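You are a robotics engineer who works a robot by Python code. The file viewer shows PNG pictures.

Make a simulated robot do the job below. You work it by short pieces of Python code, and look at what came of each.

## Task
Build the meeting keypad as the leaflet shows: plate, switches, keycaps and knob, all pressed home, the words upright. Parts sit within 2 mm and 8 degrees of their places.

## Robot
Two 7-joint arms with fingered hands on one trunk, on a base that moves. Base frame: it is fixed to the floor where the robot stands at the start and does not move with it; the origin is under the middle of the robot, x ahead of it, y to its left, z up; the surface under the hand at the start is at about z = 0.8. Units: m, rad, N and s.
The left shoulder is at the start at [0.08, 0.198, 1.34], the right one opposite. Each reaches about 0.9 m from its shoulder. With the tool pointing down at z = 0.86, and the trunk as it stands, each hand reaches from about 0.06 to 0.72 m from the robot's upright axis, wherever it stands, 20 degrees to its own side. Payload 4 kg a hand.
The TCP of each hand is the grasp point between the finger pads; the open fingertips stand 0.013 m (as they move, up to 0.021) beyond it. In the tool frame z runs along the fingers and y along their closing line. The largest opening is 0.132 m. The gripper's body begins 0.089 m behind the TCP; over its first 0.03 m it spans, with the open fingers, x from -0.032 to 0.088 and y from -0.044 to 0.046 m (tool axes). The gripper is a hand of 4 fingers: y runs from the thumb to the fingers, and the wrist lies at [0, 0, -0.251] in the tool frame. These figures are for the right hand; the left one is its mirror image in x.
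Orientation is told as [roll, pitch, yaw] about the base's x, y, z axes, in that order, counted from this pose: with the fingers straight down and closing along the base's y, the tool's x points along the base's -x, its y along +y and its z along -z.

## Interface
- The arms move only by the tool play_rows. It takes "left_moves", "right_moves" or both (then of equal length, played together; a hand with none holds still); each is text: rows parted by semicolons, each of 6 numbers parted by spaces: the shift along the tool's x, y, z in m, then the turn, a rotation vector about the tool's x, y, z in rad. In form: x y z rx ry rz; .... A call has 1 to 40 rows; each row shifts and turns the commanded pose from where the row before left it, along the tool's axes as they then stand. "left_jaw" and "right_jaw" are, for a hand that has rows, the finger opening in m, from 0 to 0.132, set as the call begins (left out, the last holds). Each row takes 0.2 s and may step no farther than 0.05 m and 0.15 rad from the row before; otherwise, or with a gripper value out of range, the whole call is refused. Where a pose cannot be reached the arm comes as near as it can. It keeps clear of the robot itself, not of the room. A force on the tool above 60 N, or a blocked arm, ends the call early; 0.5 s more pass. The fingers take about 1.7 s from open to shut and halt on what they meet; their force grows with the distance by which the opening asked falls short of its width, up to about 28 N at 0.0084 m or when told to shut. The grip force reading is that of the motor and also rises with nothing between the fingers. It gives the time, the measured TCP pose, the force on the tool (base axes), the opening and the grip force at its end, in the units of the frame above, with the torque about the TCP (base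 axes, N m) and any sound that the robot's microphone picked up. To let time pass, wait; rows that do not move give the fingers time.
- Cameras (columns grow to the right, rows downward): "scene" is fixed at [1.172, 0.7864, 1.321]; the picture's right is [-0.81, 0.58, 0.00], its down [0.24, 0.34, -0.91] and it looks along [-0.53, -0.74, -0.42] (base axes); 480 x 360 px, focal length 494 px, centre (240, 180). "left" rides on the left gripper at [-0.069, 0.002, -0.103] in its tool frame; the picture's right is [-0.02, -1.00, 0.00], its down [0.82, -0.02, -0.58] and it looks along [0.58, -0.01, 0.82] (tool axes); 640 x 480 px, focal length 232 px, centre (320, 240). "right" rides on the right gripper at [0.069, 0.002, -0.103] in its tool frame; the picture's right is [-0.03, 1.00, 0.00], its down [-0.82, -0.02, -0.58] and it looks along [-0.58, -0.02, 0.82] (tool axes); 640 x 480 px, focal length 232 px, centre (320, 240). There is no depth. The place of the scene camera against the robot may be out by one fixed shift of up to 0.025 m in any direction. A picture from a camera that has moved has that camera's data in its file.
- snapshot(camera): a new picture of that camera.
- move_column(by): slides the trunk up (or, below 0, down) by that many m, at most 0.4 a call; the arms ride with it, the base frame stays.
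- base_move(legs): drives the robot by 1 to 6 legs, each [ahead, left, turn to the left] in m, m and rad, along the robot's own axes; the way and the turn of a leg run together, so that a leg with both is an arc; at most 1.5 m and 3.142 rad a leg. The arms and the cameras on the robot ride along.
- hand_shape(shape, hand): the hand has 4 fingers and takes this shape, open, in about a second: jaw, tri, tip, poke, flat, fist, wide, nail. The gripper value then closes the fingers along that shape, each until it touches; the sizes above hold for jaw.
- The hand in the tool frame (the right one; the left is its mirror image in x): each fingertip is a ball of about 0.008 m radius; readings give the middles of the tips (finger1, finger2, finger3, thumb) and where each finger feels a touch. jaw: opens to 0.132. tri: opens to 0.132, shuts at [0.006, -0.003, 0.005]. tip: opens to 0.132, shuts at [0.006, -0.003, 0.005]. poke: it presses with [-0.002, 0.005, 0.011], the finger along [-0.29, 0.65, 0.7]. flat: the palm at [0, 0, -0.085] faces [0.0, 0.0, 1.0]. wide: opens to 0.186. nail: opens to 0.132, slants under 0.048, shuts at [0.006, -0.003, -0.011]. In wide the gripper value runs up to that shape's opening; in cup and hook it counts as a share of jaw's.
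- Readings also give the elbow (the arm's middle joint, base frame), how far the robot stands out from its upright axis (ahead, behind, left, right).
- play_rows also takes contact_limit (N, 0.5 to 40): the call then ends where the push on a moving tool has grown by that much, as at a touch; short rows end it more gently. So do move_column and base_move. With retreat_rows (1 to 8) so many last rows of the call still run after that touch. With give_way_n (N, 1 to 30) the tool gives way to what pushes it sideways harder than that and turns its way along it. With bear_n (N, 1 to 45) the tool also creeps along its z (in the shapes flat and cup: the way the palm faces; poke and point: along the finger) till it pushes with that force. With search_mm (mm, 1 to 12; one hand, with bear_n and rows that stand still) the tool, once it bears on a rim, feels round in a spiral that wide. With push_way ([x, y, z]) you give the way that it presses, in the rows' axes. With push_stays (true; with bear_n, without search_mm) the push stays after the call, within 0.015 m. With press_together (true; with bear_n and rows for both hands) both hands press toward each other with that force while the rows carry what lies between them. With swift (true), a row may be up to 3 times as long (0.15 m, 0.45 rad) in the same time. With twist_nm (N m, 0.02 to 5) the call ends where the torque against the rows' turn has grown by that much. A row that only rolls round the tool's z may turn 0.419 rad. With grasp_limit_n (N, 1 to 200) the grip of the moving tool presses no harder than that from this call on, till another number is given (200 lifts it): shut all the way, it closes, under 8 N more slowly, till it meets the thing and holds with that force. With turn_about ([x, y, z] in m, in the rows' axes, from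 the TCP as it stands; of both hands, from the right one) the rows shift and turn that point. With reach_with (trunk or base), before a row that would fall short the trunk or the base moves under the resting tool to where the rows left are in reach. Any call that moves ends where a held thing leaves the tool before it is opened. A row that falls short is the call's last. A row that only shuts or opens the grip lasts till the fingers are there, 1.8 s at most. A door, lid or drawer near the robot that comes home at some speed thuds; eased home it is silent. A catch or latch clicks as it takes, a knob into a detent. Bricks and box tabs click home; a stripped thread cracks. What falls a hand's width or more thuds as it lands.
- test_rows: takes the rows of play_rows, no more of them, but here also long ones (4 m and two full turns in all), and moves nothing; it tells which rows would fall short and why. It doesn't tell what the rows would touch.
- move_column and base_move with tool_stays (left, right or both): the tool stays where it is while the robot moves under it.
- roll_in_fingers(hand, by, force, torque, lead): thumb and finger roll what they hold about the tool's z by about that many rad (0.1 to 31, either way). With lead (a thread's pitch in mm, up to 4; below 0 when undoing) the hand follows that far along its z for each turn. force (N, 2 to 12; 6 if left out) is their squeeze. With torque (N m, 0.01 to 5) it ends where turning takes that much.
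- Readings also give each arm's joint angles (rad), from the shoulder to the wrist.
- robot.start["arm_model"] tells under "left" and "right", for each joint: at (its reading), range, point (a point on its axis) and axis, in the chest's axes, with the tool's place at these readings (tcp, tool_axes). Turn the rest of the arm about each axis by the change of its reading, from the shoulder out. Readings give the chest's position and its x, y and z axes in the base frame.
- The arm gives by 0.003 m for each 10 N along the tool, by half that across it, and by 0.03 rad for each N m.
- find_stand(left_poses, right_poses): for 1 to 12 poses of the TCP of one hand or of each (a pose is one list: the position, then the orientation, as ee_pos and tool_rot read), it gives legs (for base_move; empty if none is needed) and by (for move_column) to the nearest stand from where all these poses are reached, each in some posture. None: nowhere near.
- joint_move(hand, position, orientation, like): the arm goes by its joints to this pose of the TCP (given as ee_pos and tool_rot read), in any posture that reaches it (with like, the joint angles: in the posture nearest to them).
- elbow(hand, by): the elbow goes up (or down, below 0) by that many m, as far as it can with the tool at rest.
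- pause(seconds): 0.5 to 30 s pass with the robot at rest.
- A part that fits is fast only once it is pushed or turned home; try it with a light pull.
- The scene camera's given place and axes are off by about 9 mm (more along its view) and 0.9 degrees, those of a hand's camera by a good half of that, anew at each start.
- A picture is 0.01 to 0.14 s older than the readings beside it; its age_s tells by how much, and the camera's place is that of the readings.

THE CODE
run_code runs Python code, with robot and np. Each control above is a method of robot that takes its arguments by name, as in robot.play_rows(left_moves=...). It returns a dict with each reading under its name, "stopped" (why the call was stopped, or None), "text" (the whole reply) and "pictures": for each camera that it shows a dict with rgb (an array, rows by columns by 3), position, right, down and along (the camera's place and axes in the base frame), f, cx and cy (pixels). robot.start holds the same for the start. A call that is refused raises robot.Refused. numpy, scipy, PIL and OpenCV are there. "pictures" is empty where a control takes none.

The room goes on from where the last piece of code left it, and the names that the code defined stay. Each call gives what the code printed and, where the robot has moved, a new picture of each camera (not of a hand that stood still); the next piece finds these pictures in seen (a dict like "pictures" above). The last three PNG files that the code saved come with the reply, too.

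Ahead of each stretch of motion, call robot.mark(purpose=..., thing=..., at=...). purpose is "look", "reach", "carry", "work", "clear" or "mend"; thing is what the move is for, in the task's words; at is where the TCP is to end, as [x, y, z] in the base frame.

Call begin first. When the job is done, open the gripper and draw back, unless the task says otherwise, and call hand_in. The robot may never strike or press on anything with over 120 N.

Request:
begin()

```text
The code runs in /workdir/runs/start0.
time: 0.0
left_ee_pos: [0.4219, 0.3217, 1.0094]
left_tool_rot: [0.0, 0.001, 0.001]
left_force: [0.0, 0.2, -0.6]
left_wrist_torque: [0.02, -0.01, -0.04]
left_width: 0.1317
left_finger_force: 0.0
left_shape: jaw
left_fingertips: [[-0.0181, 0.0741, 0.0056], [0.0175, 0.0739, 0.0049], [0.0182, -0.0742, 0.0045], [-0.0186, -0.074, 0.0051]]
left_joint angles: [0.349, -0.583, 1.665, 0.969, 1.246, -2.808, 2.468]
left_elbow: [0.1464, 0.2228, 1.1526]
right_ee_pos: [0.6067, -0.0234, 1.009]
right_tool_rot: [0.0, -0.001, -0.001]
right_force: [-1.1, 0.1, 0.0]
right_wrist_torque: [-0.02, 0.03, -0.02]
right_width: 0.1319
right_finger_force: 0.0
right_shape: jaw
right_fingertips: [[0.0172, 0.0737, 0.005], [-0.0177, 0.075, 0.0053], [-0.0182, -0.0737, 0.0051], [0.0181, -0.0741, 0.0046]]
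right_joint angles: [-0.318, 0.593, 0.538, 0.888, 1.981, 2.714, 0.728]
right_elbow: [0.3265, -0.1146, 1.162]
trunk travel left (down, up): [-0.749, 0.091]
robot x, y, heading: [-0.0022, 0.0, 0.006]
stands out: [0.668, 0.275, 0.405, 0.282]
chest position: [0.0043, 0.0003, 1.34]
chest axes: [[1.0, 0.0, -0.0024], [0.0, 1.0, -0.0008], [0.0024, 0.0008, 1.0]]
at 0 s; pictures: scene, right, left
```

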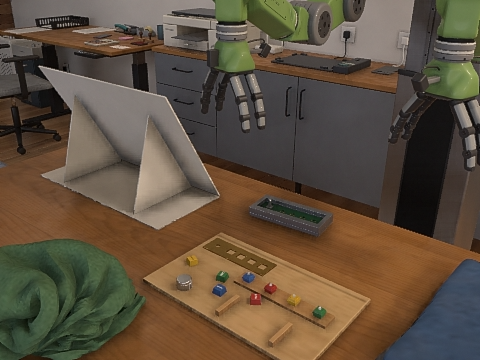

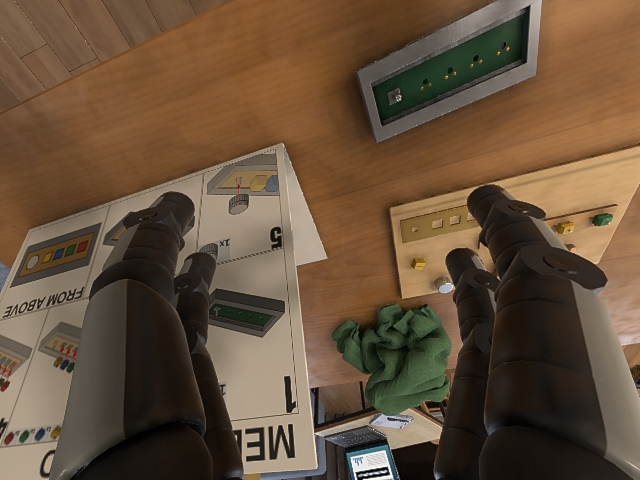

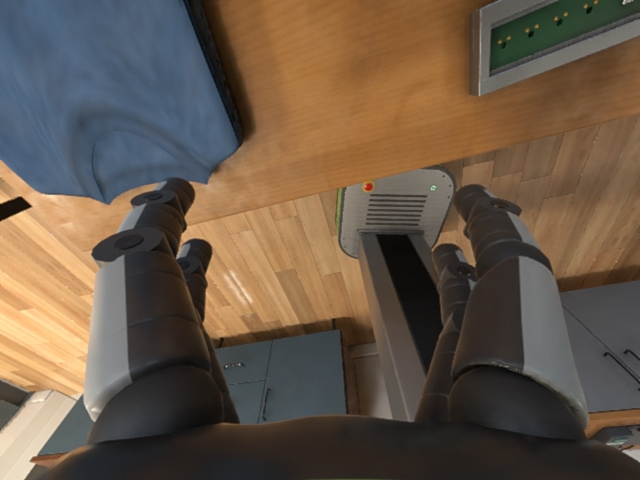

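```python
from PIL import Image
import cv2, json
P0=robot.start['pictures']
for k,p in P0.items():
    print(k,{a:(np.round(b,4).tolist() if a!='rgb' else b.shape) for a,b in p.items() if a!='rgb' or True})
def up(p,box,s,name,rot=0):
    im=Image.fromarray(p['rgb']).crop(box)
    im=im.resize((int(im.width*s),int(im.height*s)),Image.BICUBIC)
    if rot: im=im.rotate(rot,expand=True)
    im.save(name)
up(P0['scene'],(130,180,390,360),5,'a.png')
up(P0['right'],(0,120,340,480),4,'b.png',180)
up(P0['right'],(340,0,640,320),4,'c.png',180)
print({k:v for k,v in robot.start.items() if k not in('pictures','text')})
```

```text
scene {'position': [1.172, 0.7864, 1.321], 'right': [-0.8132, 0.5819, 0.0], 'down': [0.2432, 0.3398, -0.9085], 'along': [-0.5287, -0.7388, -0.4179], 'f': 494.5, 'cx': 240.0, 'cy': 180.0, 'age_s': 0.097, 'rgb': (360, 480, 3)}
right {'position': [0.5372, -0.0215, 1.112], 'right': [0.0252, 0.9997, 0.0001], 'down': [0.8162, -0.0206, 0.5774], 'along': [0.5772, -0.0146, -0.8164], 'f': 232.4, 'cx': 320.0, 'cy': 240.0, 'age_s': 0.077, 'rgb': (480, 640, 3)}
left {'position': [0.4907, 0.3226, 1.1117], 'right': [0.0235, -0.9997, -0.0016], 'down': [-0.8161, -0.0201, 0.5775], 'along': [-0.5774, -0.0123, -0.8163], 'f': 232.4, 'cx': 320.0, 'cy': 240.0, 'age_s': 0.076, 'rgb': (480, 640, 3)}
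{'stopped': None, 'time': 0.0, 'left_ee_pos': [0.4219, 0.3217, 1.0094], 'left_tool_rot': [0.0, 0.001, 0.001], 'left_force': [0.0, 0.2, -0.6], 'left_wrist_torque': [0.02, -0.01, -0.04], 'left_width': 0.1317, 'left_finger_force': 0.0, 'left_shape': 'jaw', 'left_fingertips': [[-0.0181, 0.0741, 0.0056], [0.0175, 0.0739, 0.0049], [0.0182, -0.0742, 0.0045], [-0.0186, -0.074, 0.0051]], 'left_joint angles': [0.349, -0.583, 1.665, 0.969, 1.246, -2.808, 2.468], 'left_elbow': [0.1464, 0.2228, 1.1526], 'right_ee_pos': [0.6067, -0.0234, 1.009], 'right_tool_rot': [0.0, -0.001, -0.001], 'right_force': [-1.1, 0.1, 0.0], 'right_wrist_torque': [-0.02, 0.03, -0.02], 'right_width': 0.1319, 'right_finger_force': 0.0, 'right_shape': 'jaw', 'right_fingertips': [[0.0172, 0.0737, 0.005], [-0.0177, 0.075, 0.0053], [-0.0182, -0.0737, 0.0051], [0.0181, -0.0741, 0.0046]], 'right_joint angles': [-0.318, 0.593, 0.538, 0.888, 1.981, 2.714, 0.728], 'right_elbow': [0.3265, -0.1146, 1.162], 'trunk travel left (down, up)': [-0.749, 0.091], 'robot x, y, heading': [-0.0022, 0.0, 0.006], 'stands out': [0.668, 0.275, 0.405, 0.282], 'chest position': [0.0043, 0.0003, 1.34], 'chest axes': [[1.0, 0.0, -0.0024], [0.0, 1.0, -0.0008], [0.0024, 0.0008, 1.0]], 'arm_model': {'left': {'at': [0.34889, -0.58277, 1.66452, 0.96848, 1.24651, -2.80911, 2.46807], 'range': [[-1.8675, 1.8675], [-1.15192, 2.16421], [-0.45379, 1.65806], [0.03491, 2.56563], [-2.86234, 2.86234], [-2.86234, 2.86234], [-3.00197, 3.00197]], 'point': [[0.0765, 0.1964, 0.1005], [0.0767, 0.1965, 0.0005], [-0.0098, 0.165, -0.14], [0.1456, 0.2215, -0.1866], [0.2426, 0.2568, -0.1733], [0.4153, 0.3196, -0.0771], [0.4157, 0.3198, -0.1471]], 'axis': [[-0.0024, -0.0008, 1.0], [0.3418, -0.9398, 0.0001], [0.3418, -0.9398, 0.0001], [0.3418, -0.9398, 0.0001], [-0.8327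, -0.3029, -0.4636], [-0.6798, -0.5408, 0.4954], [-0.0052, -0.0023, 1.0]], 'slides': [False, False, False, False, False, False, False], 'tcp': [0.4166, 0.3202, -0.3284], 'tool_axes': [[-1.0, 0.0006, -0.0052], [0.0006, 1.0, 0.0023], [0.0052, 0.0023, -1.0]]}, 'right': {'at': [-0.31817, 0.59359, 0.53669, 0.8889, 1.98077, 2.71329, 0.7285], 'range': [[-1.8675, 1.8675], [-1.15192, 2.16421], [-0.45379, 1.65806], [0.03491, 2.56563], [-2.86234, 2.86234], [-2.86234, 2.86234], [-3.00197, 3.00197]], 'point': [[0.0765, -0.1987, 0.1002], [0.0767, -0.1986, 0.0002], [0.1663, -0.1691, -0.1388], [0.3252, -0.1167, -0.1774], [0.4236, -0.0843, -0.1673], [0.601, -0.0259, -0.0768], [0.6013, -0.0258, -0.1468]], 'axis': [[0.0024, 0.0008, -1.0], [0.3128, -0.9498, 0.0], [0.3128, -0.9498, 0.0], [0.3128, -0.9498, 0.0], [0.8548, 0.2815, 0.4359], [0.6484, 0.5769, -0.4967], [0.0042, 0.0013, -1.0]], 'slides': [False, False, False, False, False, False, False], 'tcp': [0.602, -0.0256, -0.3282], 'tool_axes': [[-1.0, 0.0003, -0.0042], [0.0003, 1.0, 0.0013], [0.0042, 0.0013, -1.0]]}}}
at 0 s; pictures: a.png, b.png, c.png
```

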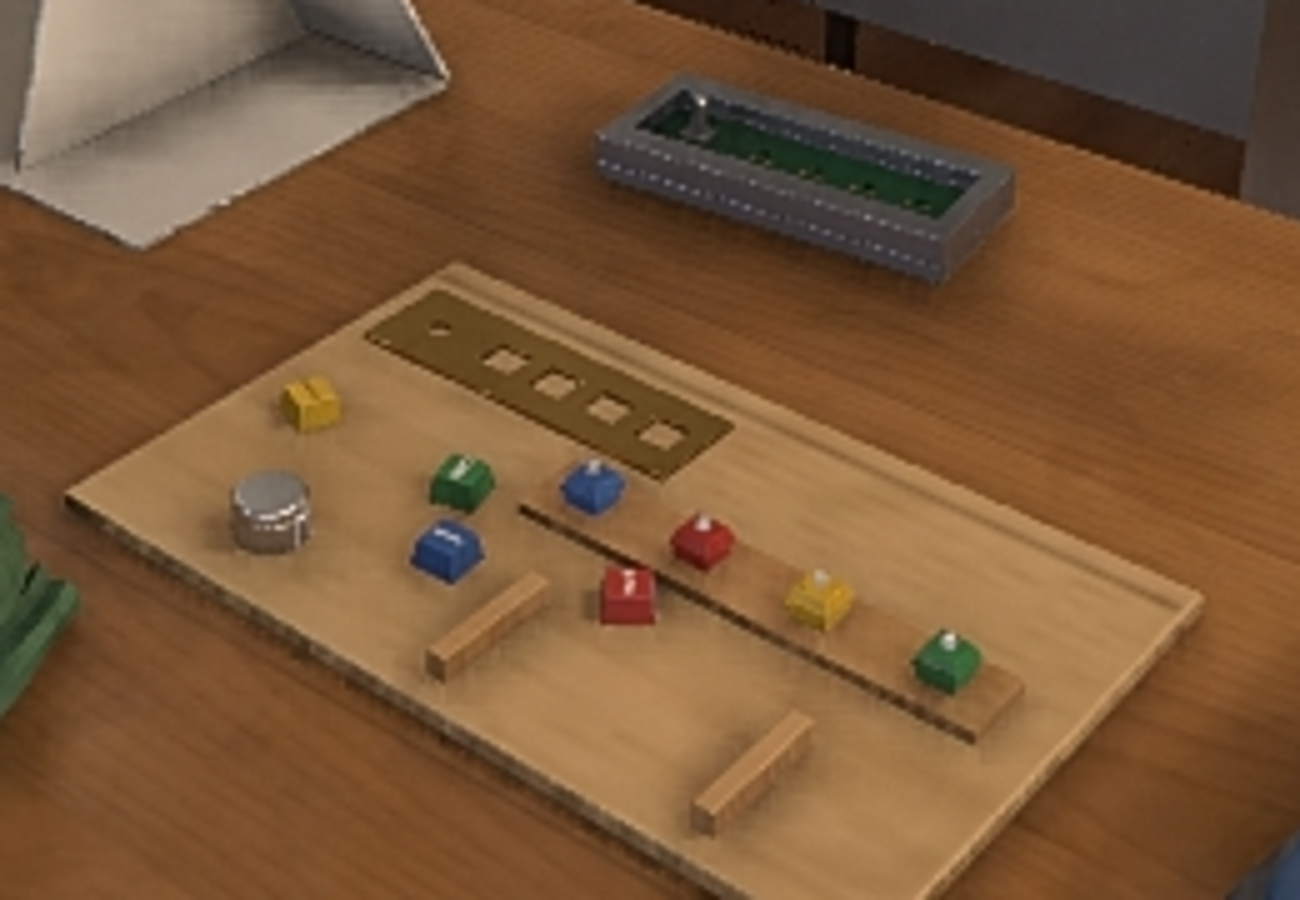

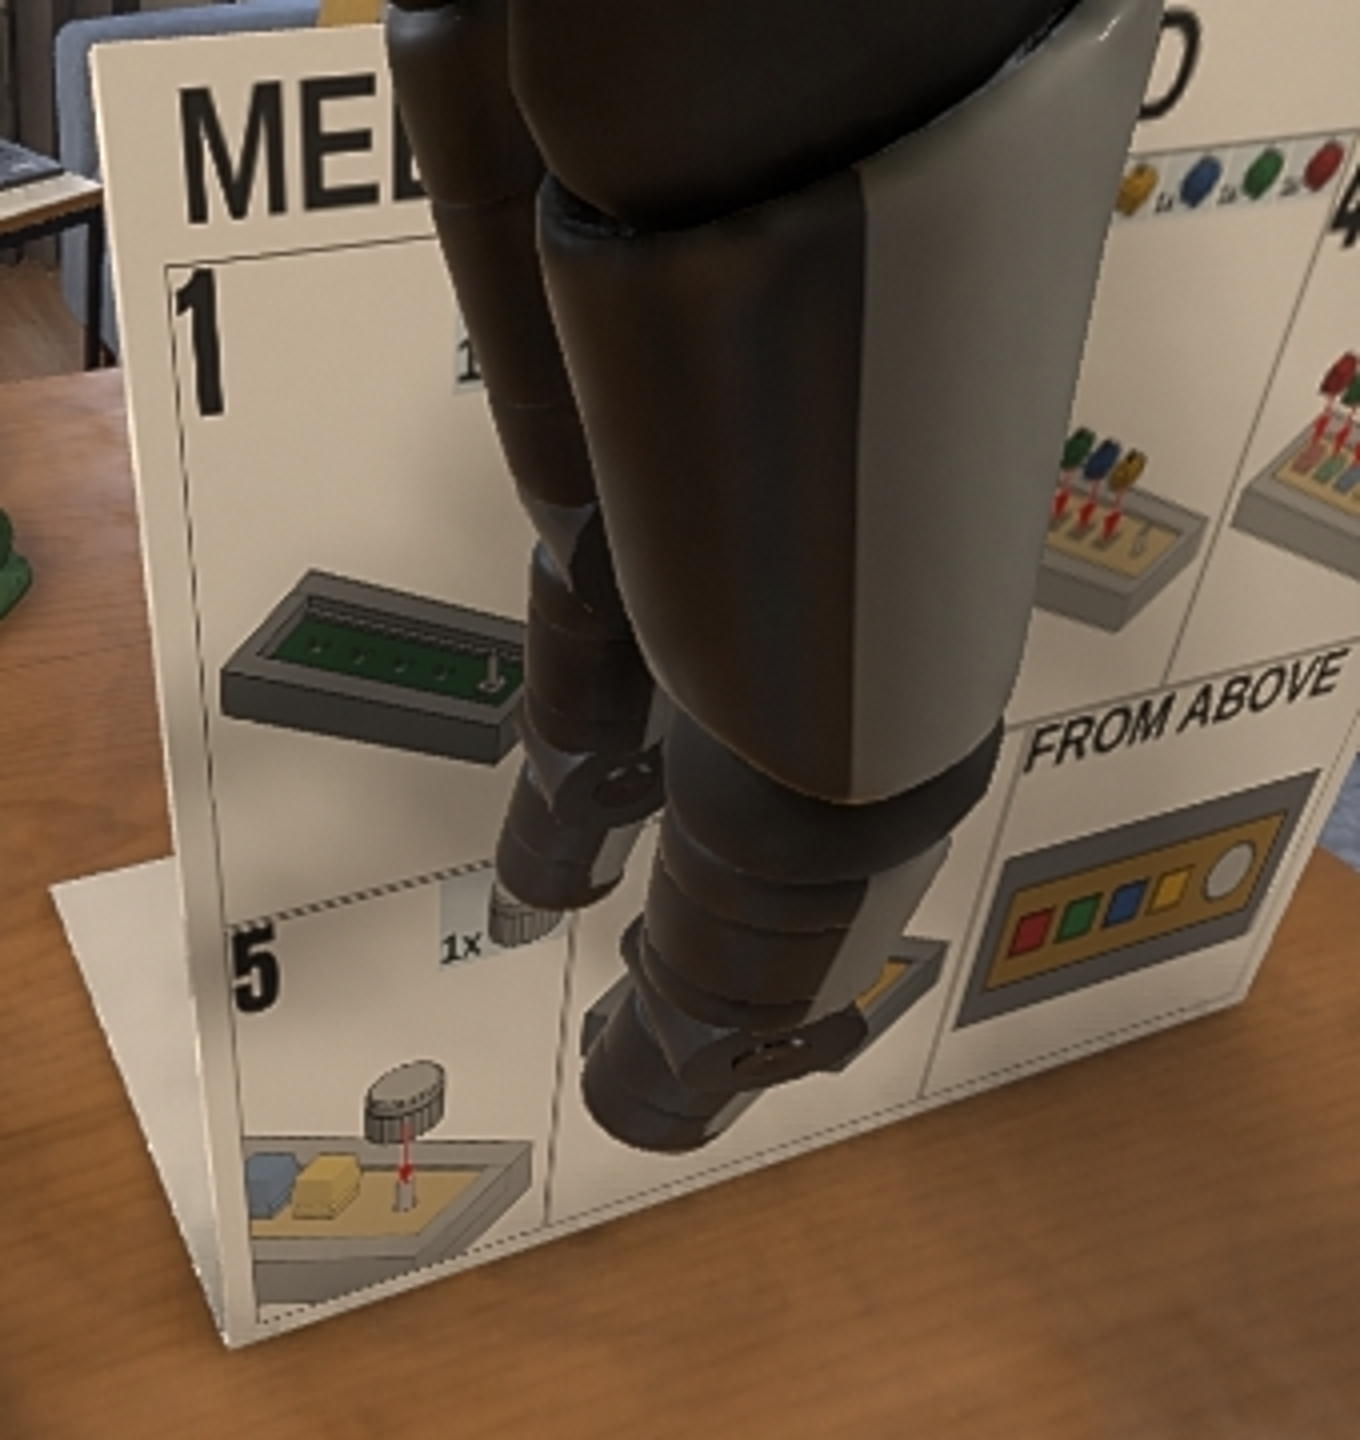

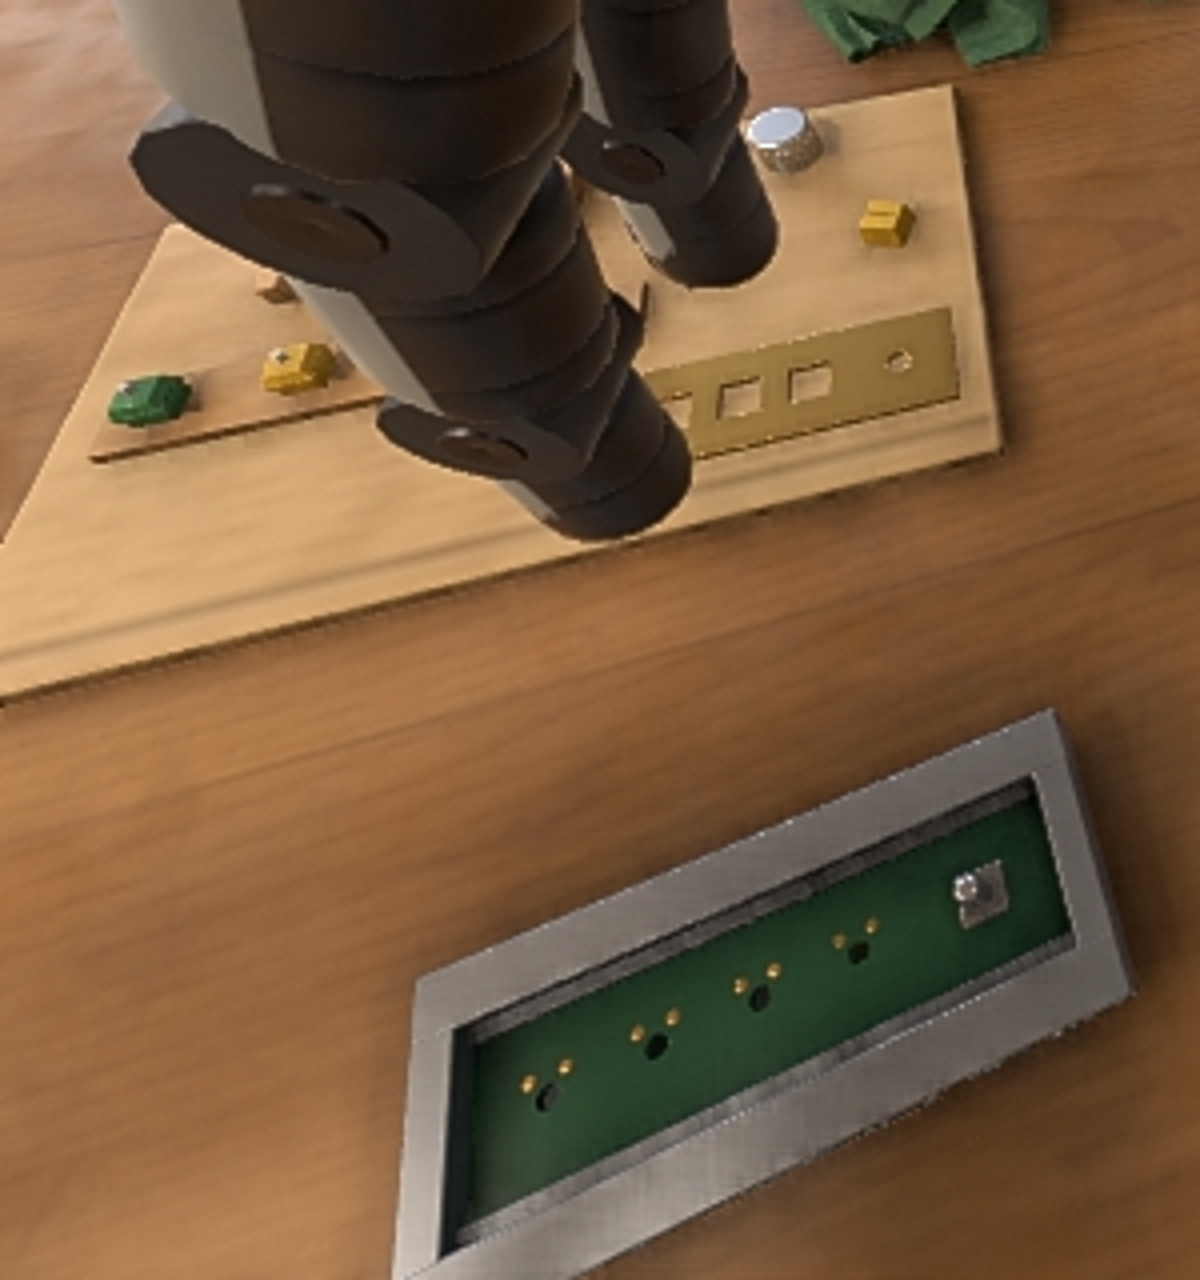

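```python
def ray(p,u,v):
    d=np.array(p['along'])+np.array(p['right'])*(u-p['cx'])/p['f']+np.array(p['down'])*(v-p['cy'])/p['f']
    return np.array(p['position']),d/np.linalg.norm(d)
def onz(p,u,v,z):
    o,d=ray(p,u,v); return o+d*(z-o[2])/d[2]
def proj(p,X):
    X=np.asarray(X,float)-np.array(p['position'])
    z=X@np.array(p['along'])
    return np.stack([p['cx']+p['f']*(X@np.array(p['right']))/z,p['cy']+p['f']*(X@np.array(p['down']))/z],-1)
def tri(obs):
    A=np.zeros((3,3));b=np.zeros(3)
    for p,u,v in obs:
        o,d=ray(p,u,v);M=np.eye(3)-np.outer(d,d);A+=M;b+=M@o
    X=np.linalg.solve(A,b)
    return X,[np.round(proj(p,X)-[u,v],1) for p,u,v in obs]
np.set_printoptions(precision=4,suppress=True)
S,R,L=P0['scene'],P0['right'],P0['left']
def sc(x,y): return (S,130+x/5,180+y/5)
def rc(x,y): return (R,640-x/4,320-y/4)
print('case near right',tri([sc(683,73),rc(1133,990)]))
print('case far right',tri([sc(598,137),rc(1054,710)]))
print('case far left',tri([sc(945,237),rc(418,982)]))
print('tray near right',tri([sc(455,263),rc(1001,450)]))
print('tray far right',tri([sc(65,495),rc(952,86)]))
print('plate corners',tri([sc(441,288),rc(959,399)]),tri([sc(364,336),rc(950,308)]))
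print('knob',tri([sc(270,492),rc(779,126)]))
print('ycap',tri([sc(311,388),rc(884,212)]))
print('gsw',tri([sc(949,638),rc(124,388)]))
print('ysw',tri([sc(821,577),rc(281,356)]))
print('leaflet top',tri([(S,167,96),(R,340-92/4,480-44/4)]))
print('leaflet bot',tri([(S,219,195),(R,340-232/4,480-1347/4)]))
up(L,(440,0,640,120),6,'a.png')
```

```text
case near right (array([0.5391, 0.0125, 0.8262]), [array([ 2. , -0.1]), array([-2.9,  4.4])])
case far right (array([0.6063, 0.0397, 0.8254]), [array([2.3, 0.1]), array([-3. ,  3.6])])
case far left (array([0.5458, 0.1885, 0.8284]), [array([ 2.5, -0.9]), array([-6.2,  5.1])])
tray near right (array([0.7005, 0.0721, 0.8103]), [array([2.9, 0.6]), array([-2.8,  3.2])])
tray far right (array([0.8977, 0.1257, 0.8115]), [array([2.7, 1.3]), array([-1.6,  2.1])])
plate corners (array([0.7195, 0.0899, 0.8143]), [array([2.7, 0.6]), array([-2.5,  2.7])]) (array([0.7621, 0.1013, 0.8136]), [array([2.6, 0.8]), array([-2.2,  2.5])])
knob (array([0.851 , 0.1871, 0.83  ]), [array([3., 1.]), array([-2. ,  2.2])])
ycap (array([0.8044, 0.1335, 0.824 ]), [array([2.5, 0.8]), array([-1.9,  2.2])])
gsw (array([0.7192, 0.3719, 0.8334]), [array([ 4. , -0.9]), array([-6. ,  2.5])])
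ysw (array([0.7317, 0.327 , 0.8328]), [array([ 3.6, -0.5]), array([-4.7,  2.3])])
leaflet top (array([ 0.7551, -0.0298,  1.075 ]), [array([0.4, 1.1]), array([-1.2,  4.2])])
leaflet bot (array([ 0.609 , -0.0742,  0.8082]), [array([2.5, 0.7]), array([-2.8,  4.1])])
at 0 s; pictures: a.png
```

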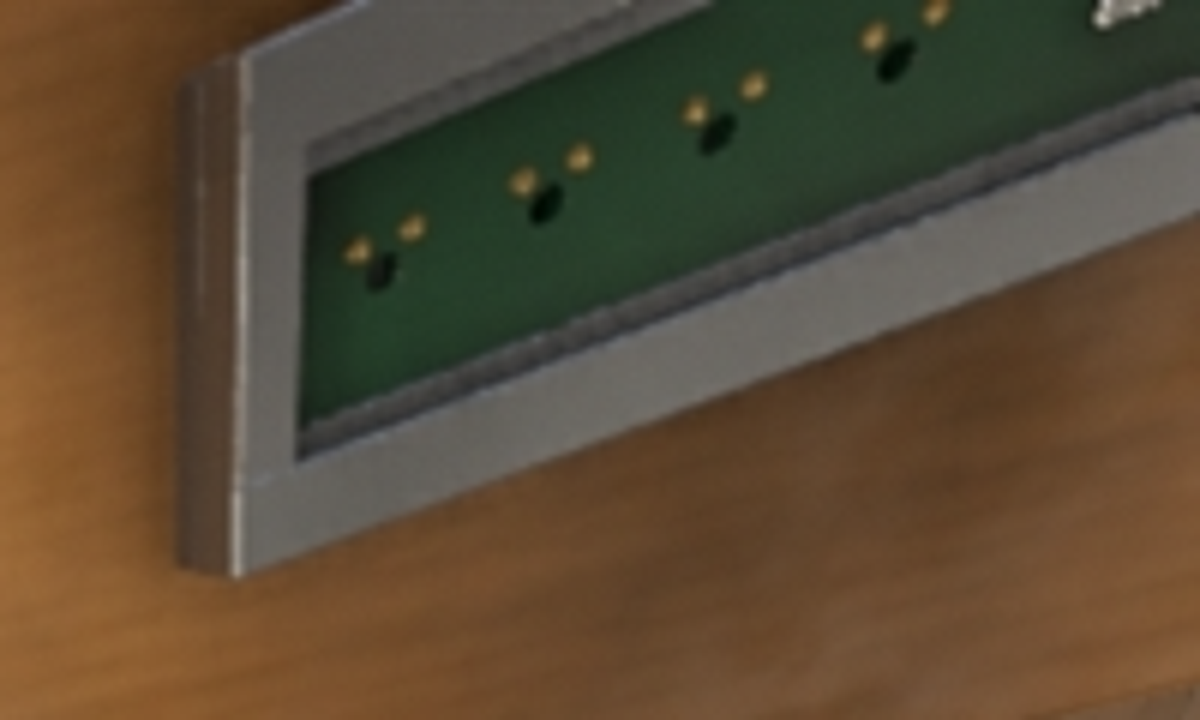

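```python
for uv in [(190,222),(330,188),(640,110)]: print(onz(L,*uv,0.80))
for uv in [(0,112),(240,25)]: print(onz(R,*uv,0.80))
for uv in [(345,187),(450,170),(345,255),(455,245)]: print('base',onz(L,*uv,0.25),onz(L,*uv,0.15))
def lc(x,y): return (L,440+x/6,y/6)
print(tri([lc(243,55),rc(418,982)]))
print(tri([lc(379,273),rc(547,1098)]),tri([lc(895,60),rc(858,952)]))
pts=[[0.545,0.10,0.83],[0.72,0.16,0.81],[0.72,0.37,0.82],[0.85,0.19,0.82],[0.82,0.28,0.82],[0.85,0.19,0.92],[0.545,0.1,0.93]]
for h in ['left','right']:
  for yaw in [-1.2,1.95]:
    r=robot.find_stand(**{h+'_poses':[p+[0,0,yaw] for p in pts]})
    print(h,yaw,{k:v for k,v in r.items() if k not in('pictures',)})
up(L,(250,120,560,330),4,'a.png')
up(S,(240,0,480,260),4,'b.png')
```

```text
[0.2996 0.5214 0.8   ]
[0.3609 0.3058 0.8   ]
[ 0.4665 -0.0535  0.8   ]
[ 0.5628 -0.4009  0.8   ]
[ 0.4941 -0.1     0.8   ]
base [0.1374 0.2179 0.25  ] [0.0964 0.2057 0.15  ]
base [ 0.2138 -0.169   0.25  ] [ 0.1817 -0.2261  0.15  ]
base [-0.2033  0.1886  0.25  ] [-0.2838  0.1731  0.15  ]
base [-0.1317 -0.3128  0.25  ] [-0.2039 -0.3865  0.15  ]
(array([0.5409, 0.1871, 0.8356]), [array([ 0.3, -1.1]), array([ 0.2, -0.9])])
(array([0.5181, 0.1515, 0.8276]), [array([ 0.1, -0.4]), array([ 0.1, -0.4])]) (array([0.5445, 0.0858, 0.8255]), [array([ 0.6, -1.2]), array([ 0. , -0.9])])
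left -1.2 {'stopped': None, 'text': 'legs: [[0.375, 0.0, 0.0]]\nby: 0.0', 'legs': [[0.375, 0.0, 0.0]], 'by': 0.0}
left 1.95 {'stopped': None, 'text': 'legs: [[0.375, 0.0, 0.0]]\nby: 0.0', 'legs': [[0.375, 0.0, 0.0]], 'by': 0.0}
right -1.2 {'stopped': None, 'text': 'legs: [[0.375, 0.225, 0.0]]\nby: 0.0', 'legs': [[0.375, 0.225, 0.0]], 'by': 0.0}
right 1.95 {'stopped': None, 'text': 'legs: [[0.375, 0.225, 0.0]]\nby: 0.0', 'legs': [[0.375, 0.225, 0.0]], 'by': 0.0}
at 0 s; pictures: scene, a.png, b.png
```

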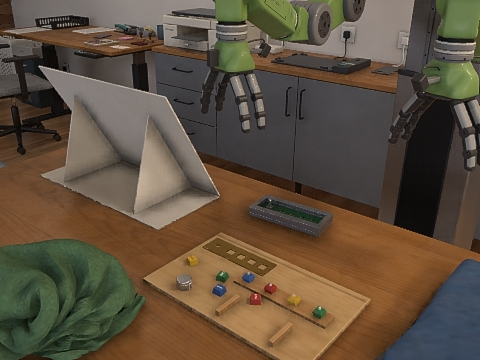

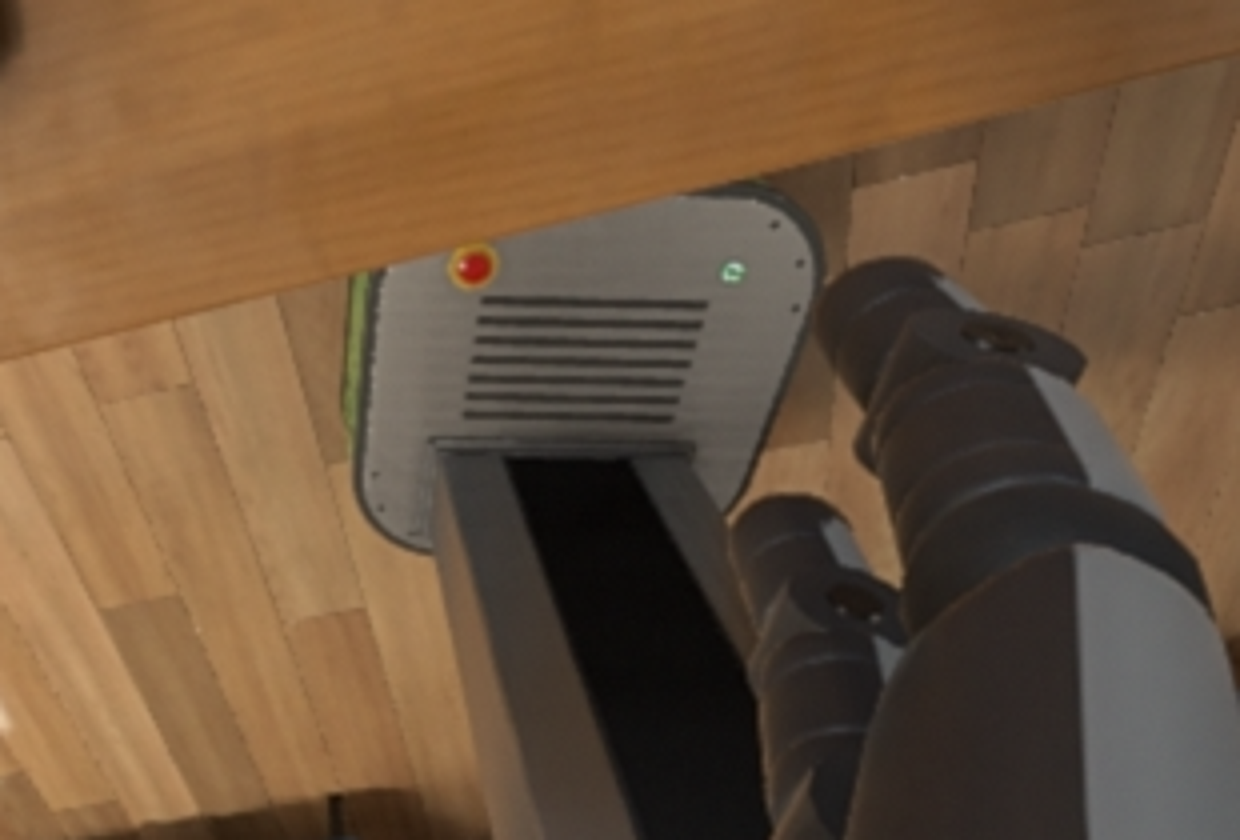

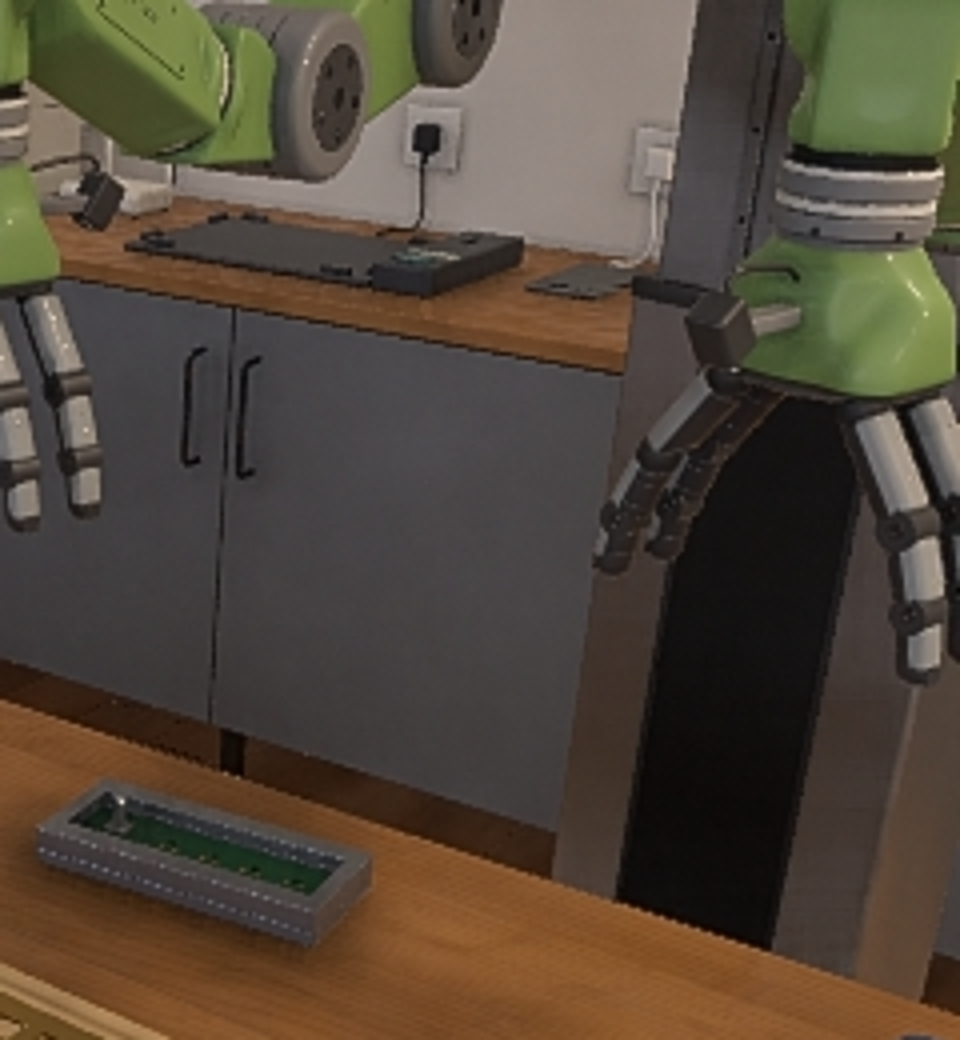

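```python
from scipy.spatial.transform import Rotation as Rot
R0=np.diag([-1.,1,-1])
def Rm(rpy): return Rot.from_euler('xyz',rpy).as_matrix()@R0
LOG=[]
last=robot.start
def show(r,h='right'):
    global last
    last=r
    keys=[k for k in r if k.startswith(h+'_') or k in('stopped','time')]
    print({k:r[k] for k in keys})
    ex=[k for k in r if not k.startswith(('left_','right_')) and k not in('stopped','time','text','pictures','chest axes','stands out','trunk travel left (down, up)')]
    print({k:r[k] for k in ex})
robot.mark(purpose='reach',thing='plate',at=[0.607,-0.023,1.009])
r=robot.hand_shape(shape='nail',hand='right')
show(r); print(r['text'])
print(onz(R,28.75,230,0.80))
```

```text
{'stopped': None, 'time': 0.9, 'right_ee_pos': [0.6069, -0.0235, 1.0092], 'right_tool_rot': [-0.002, 0.001, -0.001], 'right_force': [-0.5, 0.1, -0.5], 'right_wrist_torque': [0.0, 0.0, 0.01], 'right_width': 0.1319, 'right_finger_force': 0.2, 'right_shape': 'nail', 'right_fingertips': [[0.0172, 0.0737, 0.005], [-0.0177, 0.075, 0.0053], [-0.0182, -0.0737, 0.0051], [0.0181, -0.0741, 0.0046]], 'right_joint angles': [-0.318, 0.595, 0.536, 0.887, 1.979, 2.714, 0.728], 'right_elbow': [0.3265, -0.1146, 1.162]}
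{'robot x, y, heading': [-0.0022, 0.0, 0.006], 'chest position': [0.0043, 0.0003, 1.34]}
time: 0.9
left_ee_pos: [0.4216, 0.3215, 1.0097]
left_tool_rot: [0.0, 0.001, 0.001]
left_force: [-0.2, 0.3, 0.4]
left_wrist_torque: [-0.02, 0.0, 0.0]
left_width: 0.1317
left_finger_force: 0.1
left_shape: jaw
left_fingertips: [[-0.0181, 0.0741, 0.0056], [0.0175, 0.0739, 0.0049], [0.0182, -0.0742, 0.0045], [-0.0186, -0.074, 0.0051]]
left_joint angles: [0.349, -0.585, 1.669, 0.965, 1.248, -2.81, 2.47]
left_elbow: [0.147, 0.2237, 1.1547]
right_ee_pos: [0.6069, -0.0235, 1.0092]
right_tool_rot: [-0.002, 0.001, -0.001]
right_force: [-0.5, 0.1, -0.5]
right_wrist_torque: [0.0, 0.0, 0.01]
right_width: 0.1319
right_finger_force: 0.2
right_shape: nail
right_fingertips: [[0.0172, 0.0737, 0.005], [-0.0177, 0.075, 0.0053], [-0.0182, -0.0737, 0.0051], [0.0181, -0.0741, 0.0046]]
right_joint angles: [-0.318, 0.595, 0.536, 0.887, 1.979, 2.714, 0.728]
right_elbow: [0.3265, -0.1146, 1.162]
trunk travel left (down, up): [-0.749, 0.091]
robot x, y, heading: [-0.0022, 0.0, 0.006]
stands out: [0.669, 0.275, 0.405, 0.282]
chest position: [0.0043, 0.0003, 1.34]
chest axes: [[1.0, 0.0, -0.0024], [0.0, 1.0, -0.0008], [0.0024, 0.0008, 1.0]]
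[ 0.7265 -0.4912  0.8   ]
at 1 s; pictures: scene
```

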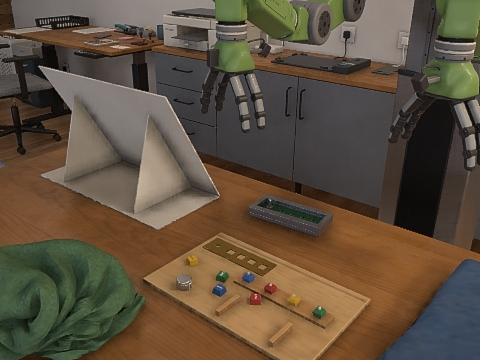

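```python
def pose(h='right',r=None):
    r=r or last
    return np.array(r[h+'_ee_pos']),Rm(r[h+'_tool_rot'])
def Ryaw(y,pitch=0,roll=0): return Rm([roll,pitch,y])
def rows_from(p0,Rr,poses):
    out=[];p,Q=p0,Rr
    for (p1,Q1) in poses:
        d=Q.T@(p1-p); w=Rot.from_matrix(Q.T@Q1).as_rotvec()
        out.append(np.r_[d,w]); p,Q=p1,Q1
    return out
def txt(rows): return '; '.join(' '.join('%.5f'%v for v in r) for r in rows)
def ease(n):
    t=np.arange(1,n+1)/n
    return 0.35*t+0.65*(0.5-0.5*np.cos(np.pi*t))
def line(p0,Q0,p1,Q1,v=0.04,w=0.14,nmin=1):
    rv=Rot.from_matrix(Q0.T@Q1).as_rotvec()
    n=max(nmin,int(np.ceil(1.38*max(np.linalg.norm(p1-p0)/v,np.linalg.norm(rv)/w))))
    return [(p0+(p1-p0)*s,Q0@Rot.from_rotvec(rv*s).as_matrix()) for s in ease(n)]
def go(p1,Q1=None,jaw=None,h='right',v=0.04,w=0.14,nmin=1,hold=0,quiet=False,**kw):
    p0,Q0=pose(h); Q1=Q0 if Q1 is None else Q1
    rows=rows_from(p0,Q0,line(p0,Q0,np.array(p1,float),Q1,v,w,nmin))+[np.zeros(6)]*hold
    a={h+'_moves':txt(rows)}
    if jaw is not None: a[h+'_jaw']=jaw
    r=robot.play_rows(**a,**kw); show(r,h); return r
PICS={}
def snap(name,cam='right'):
    global last
    r=robot.snapshot(camera=cam); p=dict(r['pictures'][cam])
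    src=r if 'right_ee_pos' in r else last
    if cam!='scene':
        p['tcp']=np.array(src[cam+'_ee_pos']);p['rot']=np.array(src[cam+'_tool_rot']);p['tips']=np.array(src[cam+'_fingertips'])
    PICS[name]=p; return p
for k in P0:
    p=dict(P0[k])
    if k!='scene':
        p['tcp']=np.array(robot.start[k+'_ee_pos']);p['rot']=np.array(robot.start[k+'_tool_rot']);p['tips']=np.array(robot.start[k+'_fingertips'])
    PICS[k+'0']=p
robot.mark(purpose='look',thing='leaflet',at=[0.607,-0.023,1.009])
r=go([0.607,-0.023,1.009],Ryaw(-0.3),jaw=0.046,nmin=6)
p=snap('leaf')
def rectify(p,O,U,V,W,H,name=None):
    uu,vv=np.meshgrid(np.linspace(0,1,W),np.linspace(0,1,H))
    X=np.array(O)+uu[...,None]*np.array(U)+vv[...,None]*np.array(V)
    q=proj(p,X).astype(np.float32)
    im=cv2.remap(p['rgb'],q[...,0]-0.5,q[...,1]-0.5,cv2.INTER_CUBIC)
    if name: Image.fromarray(im).save(name)
    return im
rectify(p,[0.75,-0.01,1.085],[0.13,-0.47,0],[-0.155,-0.046,-0.295],1500,1050,'a.png');
```

```text
{'stopped': None, 'time': 3.3, 'right_ee_pos': [0.6041, -0.0257, 1.0085], 'right_tool_rot': [-0.001, 0.002, -0.295], 'right_force': [-0.6, 0.7, -0.2], 'right_wrist_torque': [0.0, 0.02, -0.04], 'right_width': 0.047, 'right_finger_force': 0.1, 'right_shape': 'nail', 'right_fingertips': [[0.0177, 0.0302, -0.0112], [-0.0177, 0.0311, -0.0106], [-0.0178, -0.0291, -0.0112], [0.0178, -0.0312, -0.0106]], 'right_joint angles': [-0.318, 0.581, 0.548, 0.887, 1.984, 2.71, 1.025], 'right_elbow': [0.3267, -0.1175, 1.1636]}
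{"right joints allow a turn about the tool's z of": [2.094, -4.363], 'robot x, y, heading': [-0.0022, 0.0, 0.006], 'chest position': [0.0024, 0.0008, 1.3421]}
at 3 s; pictures: scene, right, a.png
```

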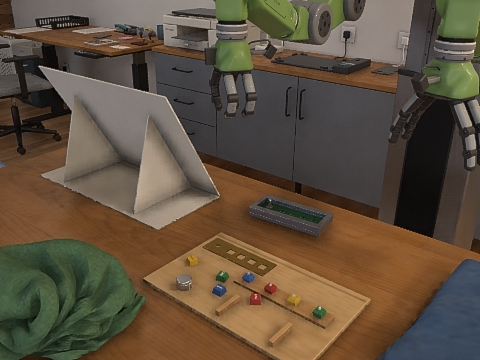

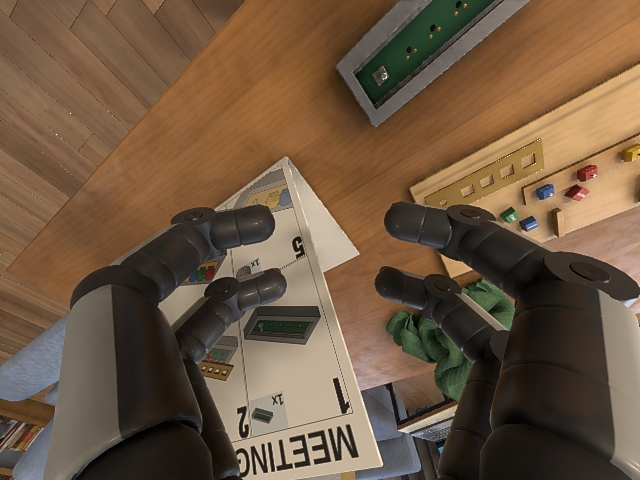

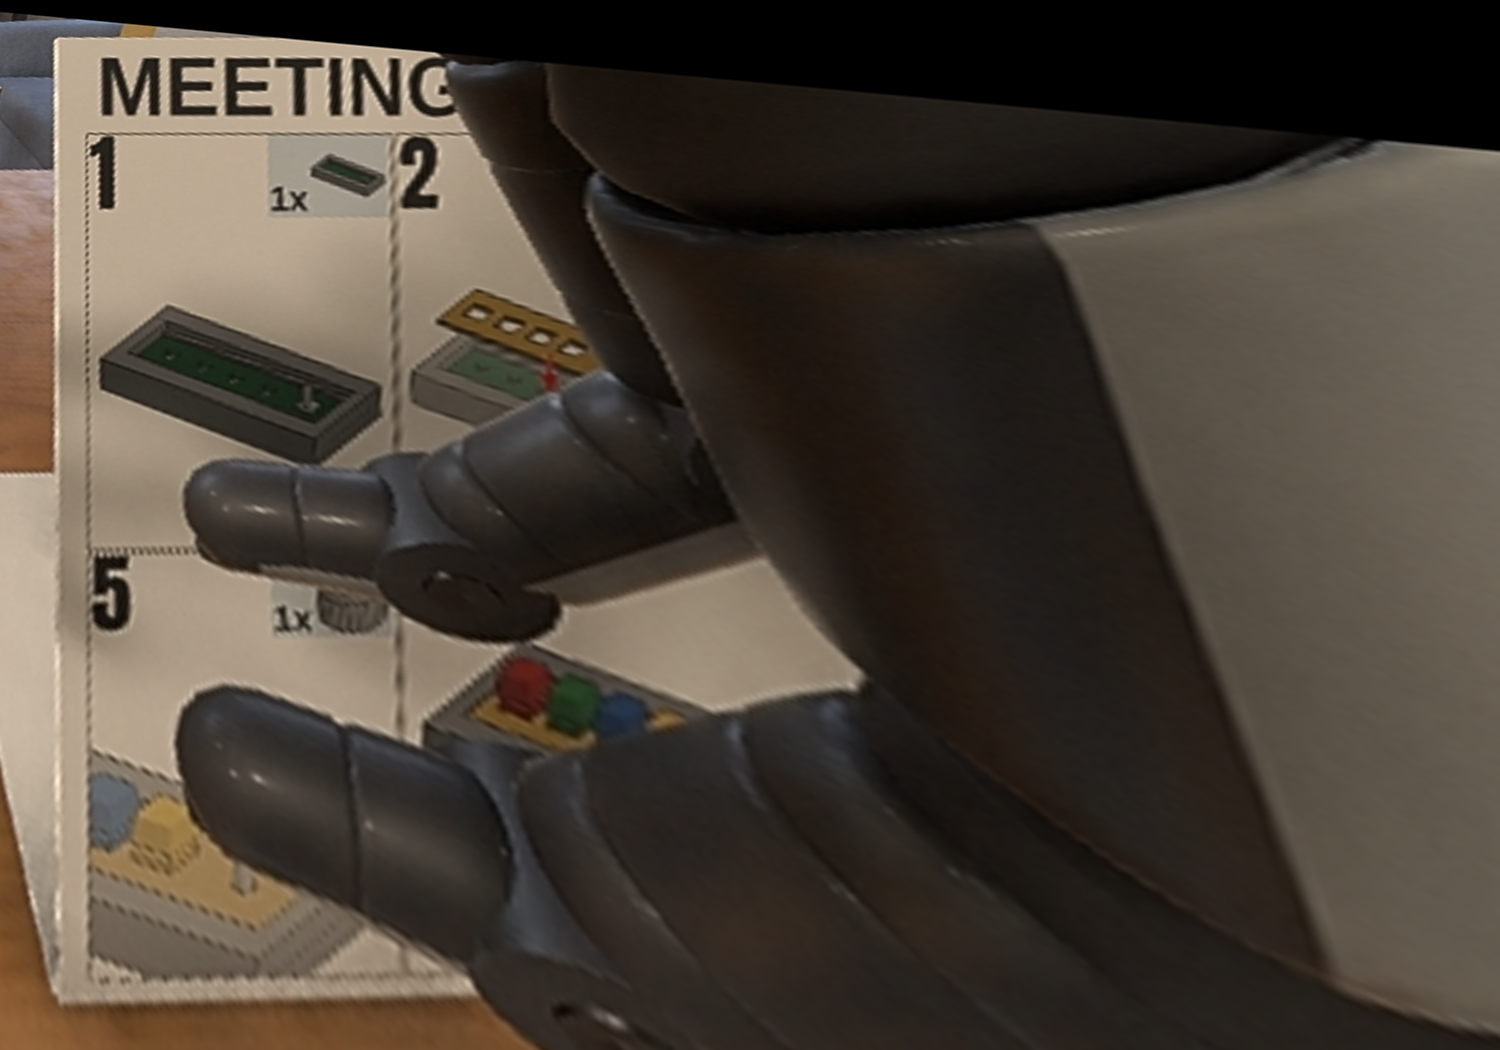

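```python
robot.mark(purpose='look',thing='leaflet',at=[0.58,-0.10,1.03])
r=go([0.58,-0.10,1.03],Ryaw(-0.80))
p=snap('leaf2')
rectify(p,[0.75,-0.01,1.085],[0.13,-0.47,0],[-0.155,-0.046,-0.295],1500,1050,'a.png');
```

```text
{'stopped': None, 'time': 4.9, 'right_ee_pos': [0.5819, -0.0994, 1.0313], 'right_tool_rot': [0.002, -0.001, -0.807], 'right_force': [0.5, 0.4, -0.9], 'right_wrist_torque': [-0.02, 0.02, -0.02], 'right_width': 0.047, 'right_finger_force': 0.0, 'right_shape': 'nail', 'right_fingertips': [[0.0177, 0.0302, -0.0112], [-0.0177, 0.0311, -0.0106], [-0.0178, -0.0291, -0.0112], [0.0178, -0.0312, -0.0106]], 'right_joint angles': [-0.19, 0.307, 0.974, 0.791, 1.829, 2.883, 1.253], 'right_elbow': [0.2992, -0.1545, 1.1701]}
{"right joints allow a turn about the tool's z of": [1.745, -4.712], 'robot x, y, heading': [-0.0022, 0.0, 0.006], 'chest position': [0.0023, 0.0005, 1.3421]}
at 5 s; pictures: scene, right, a.png
```

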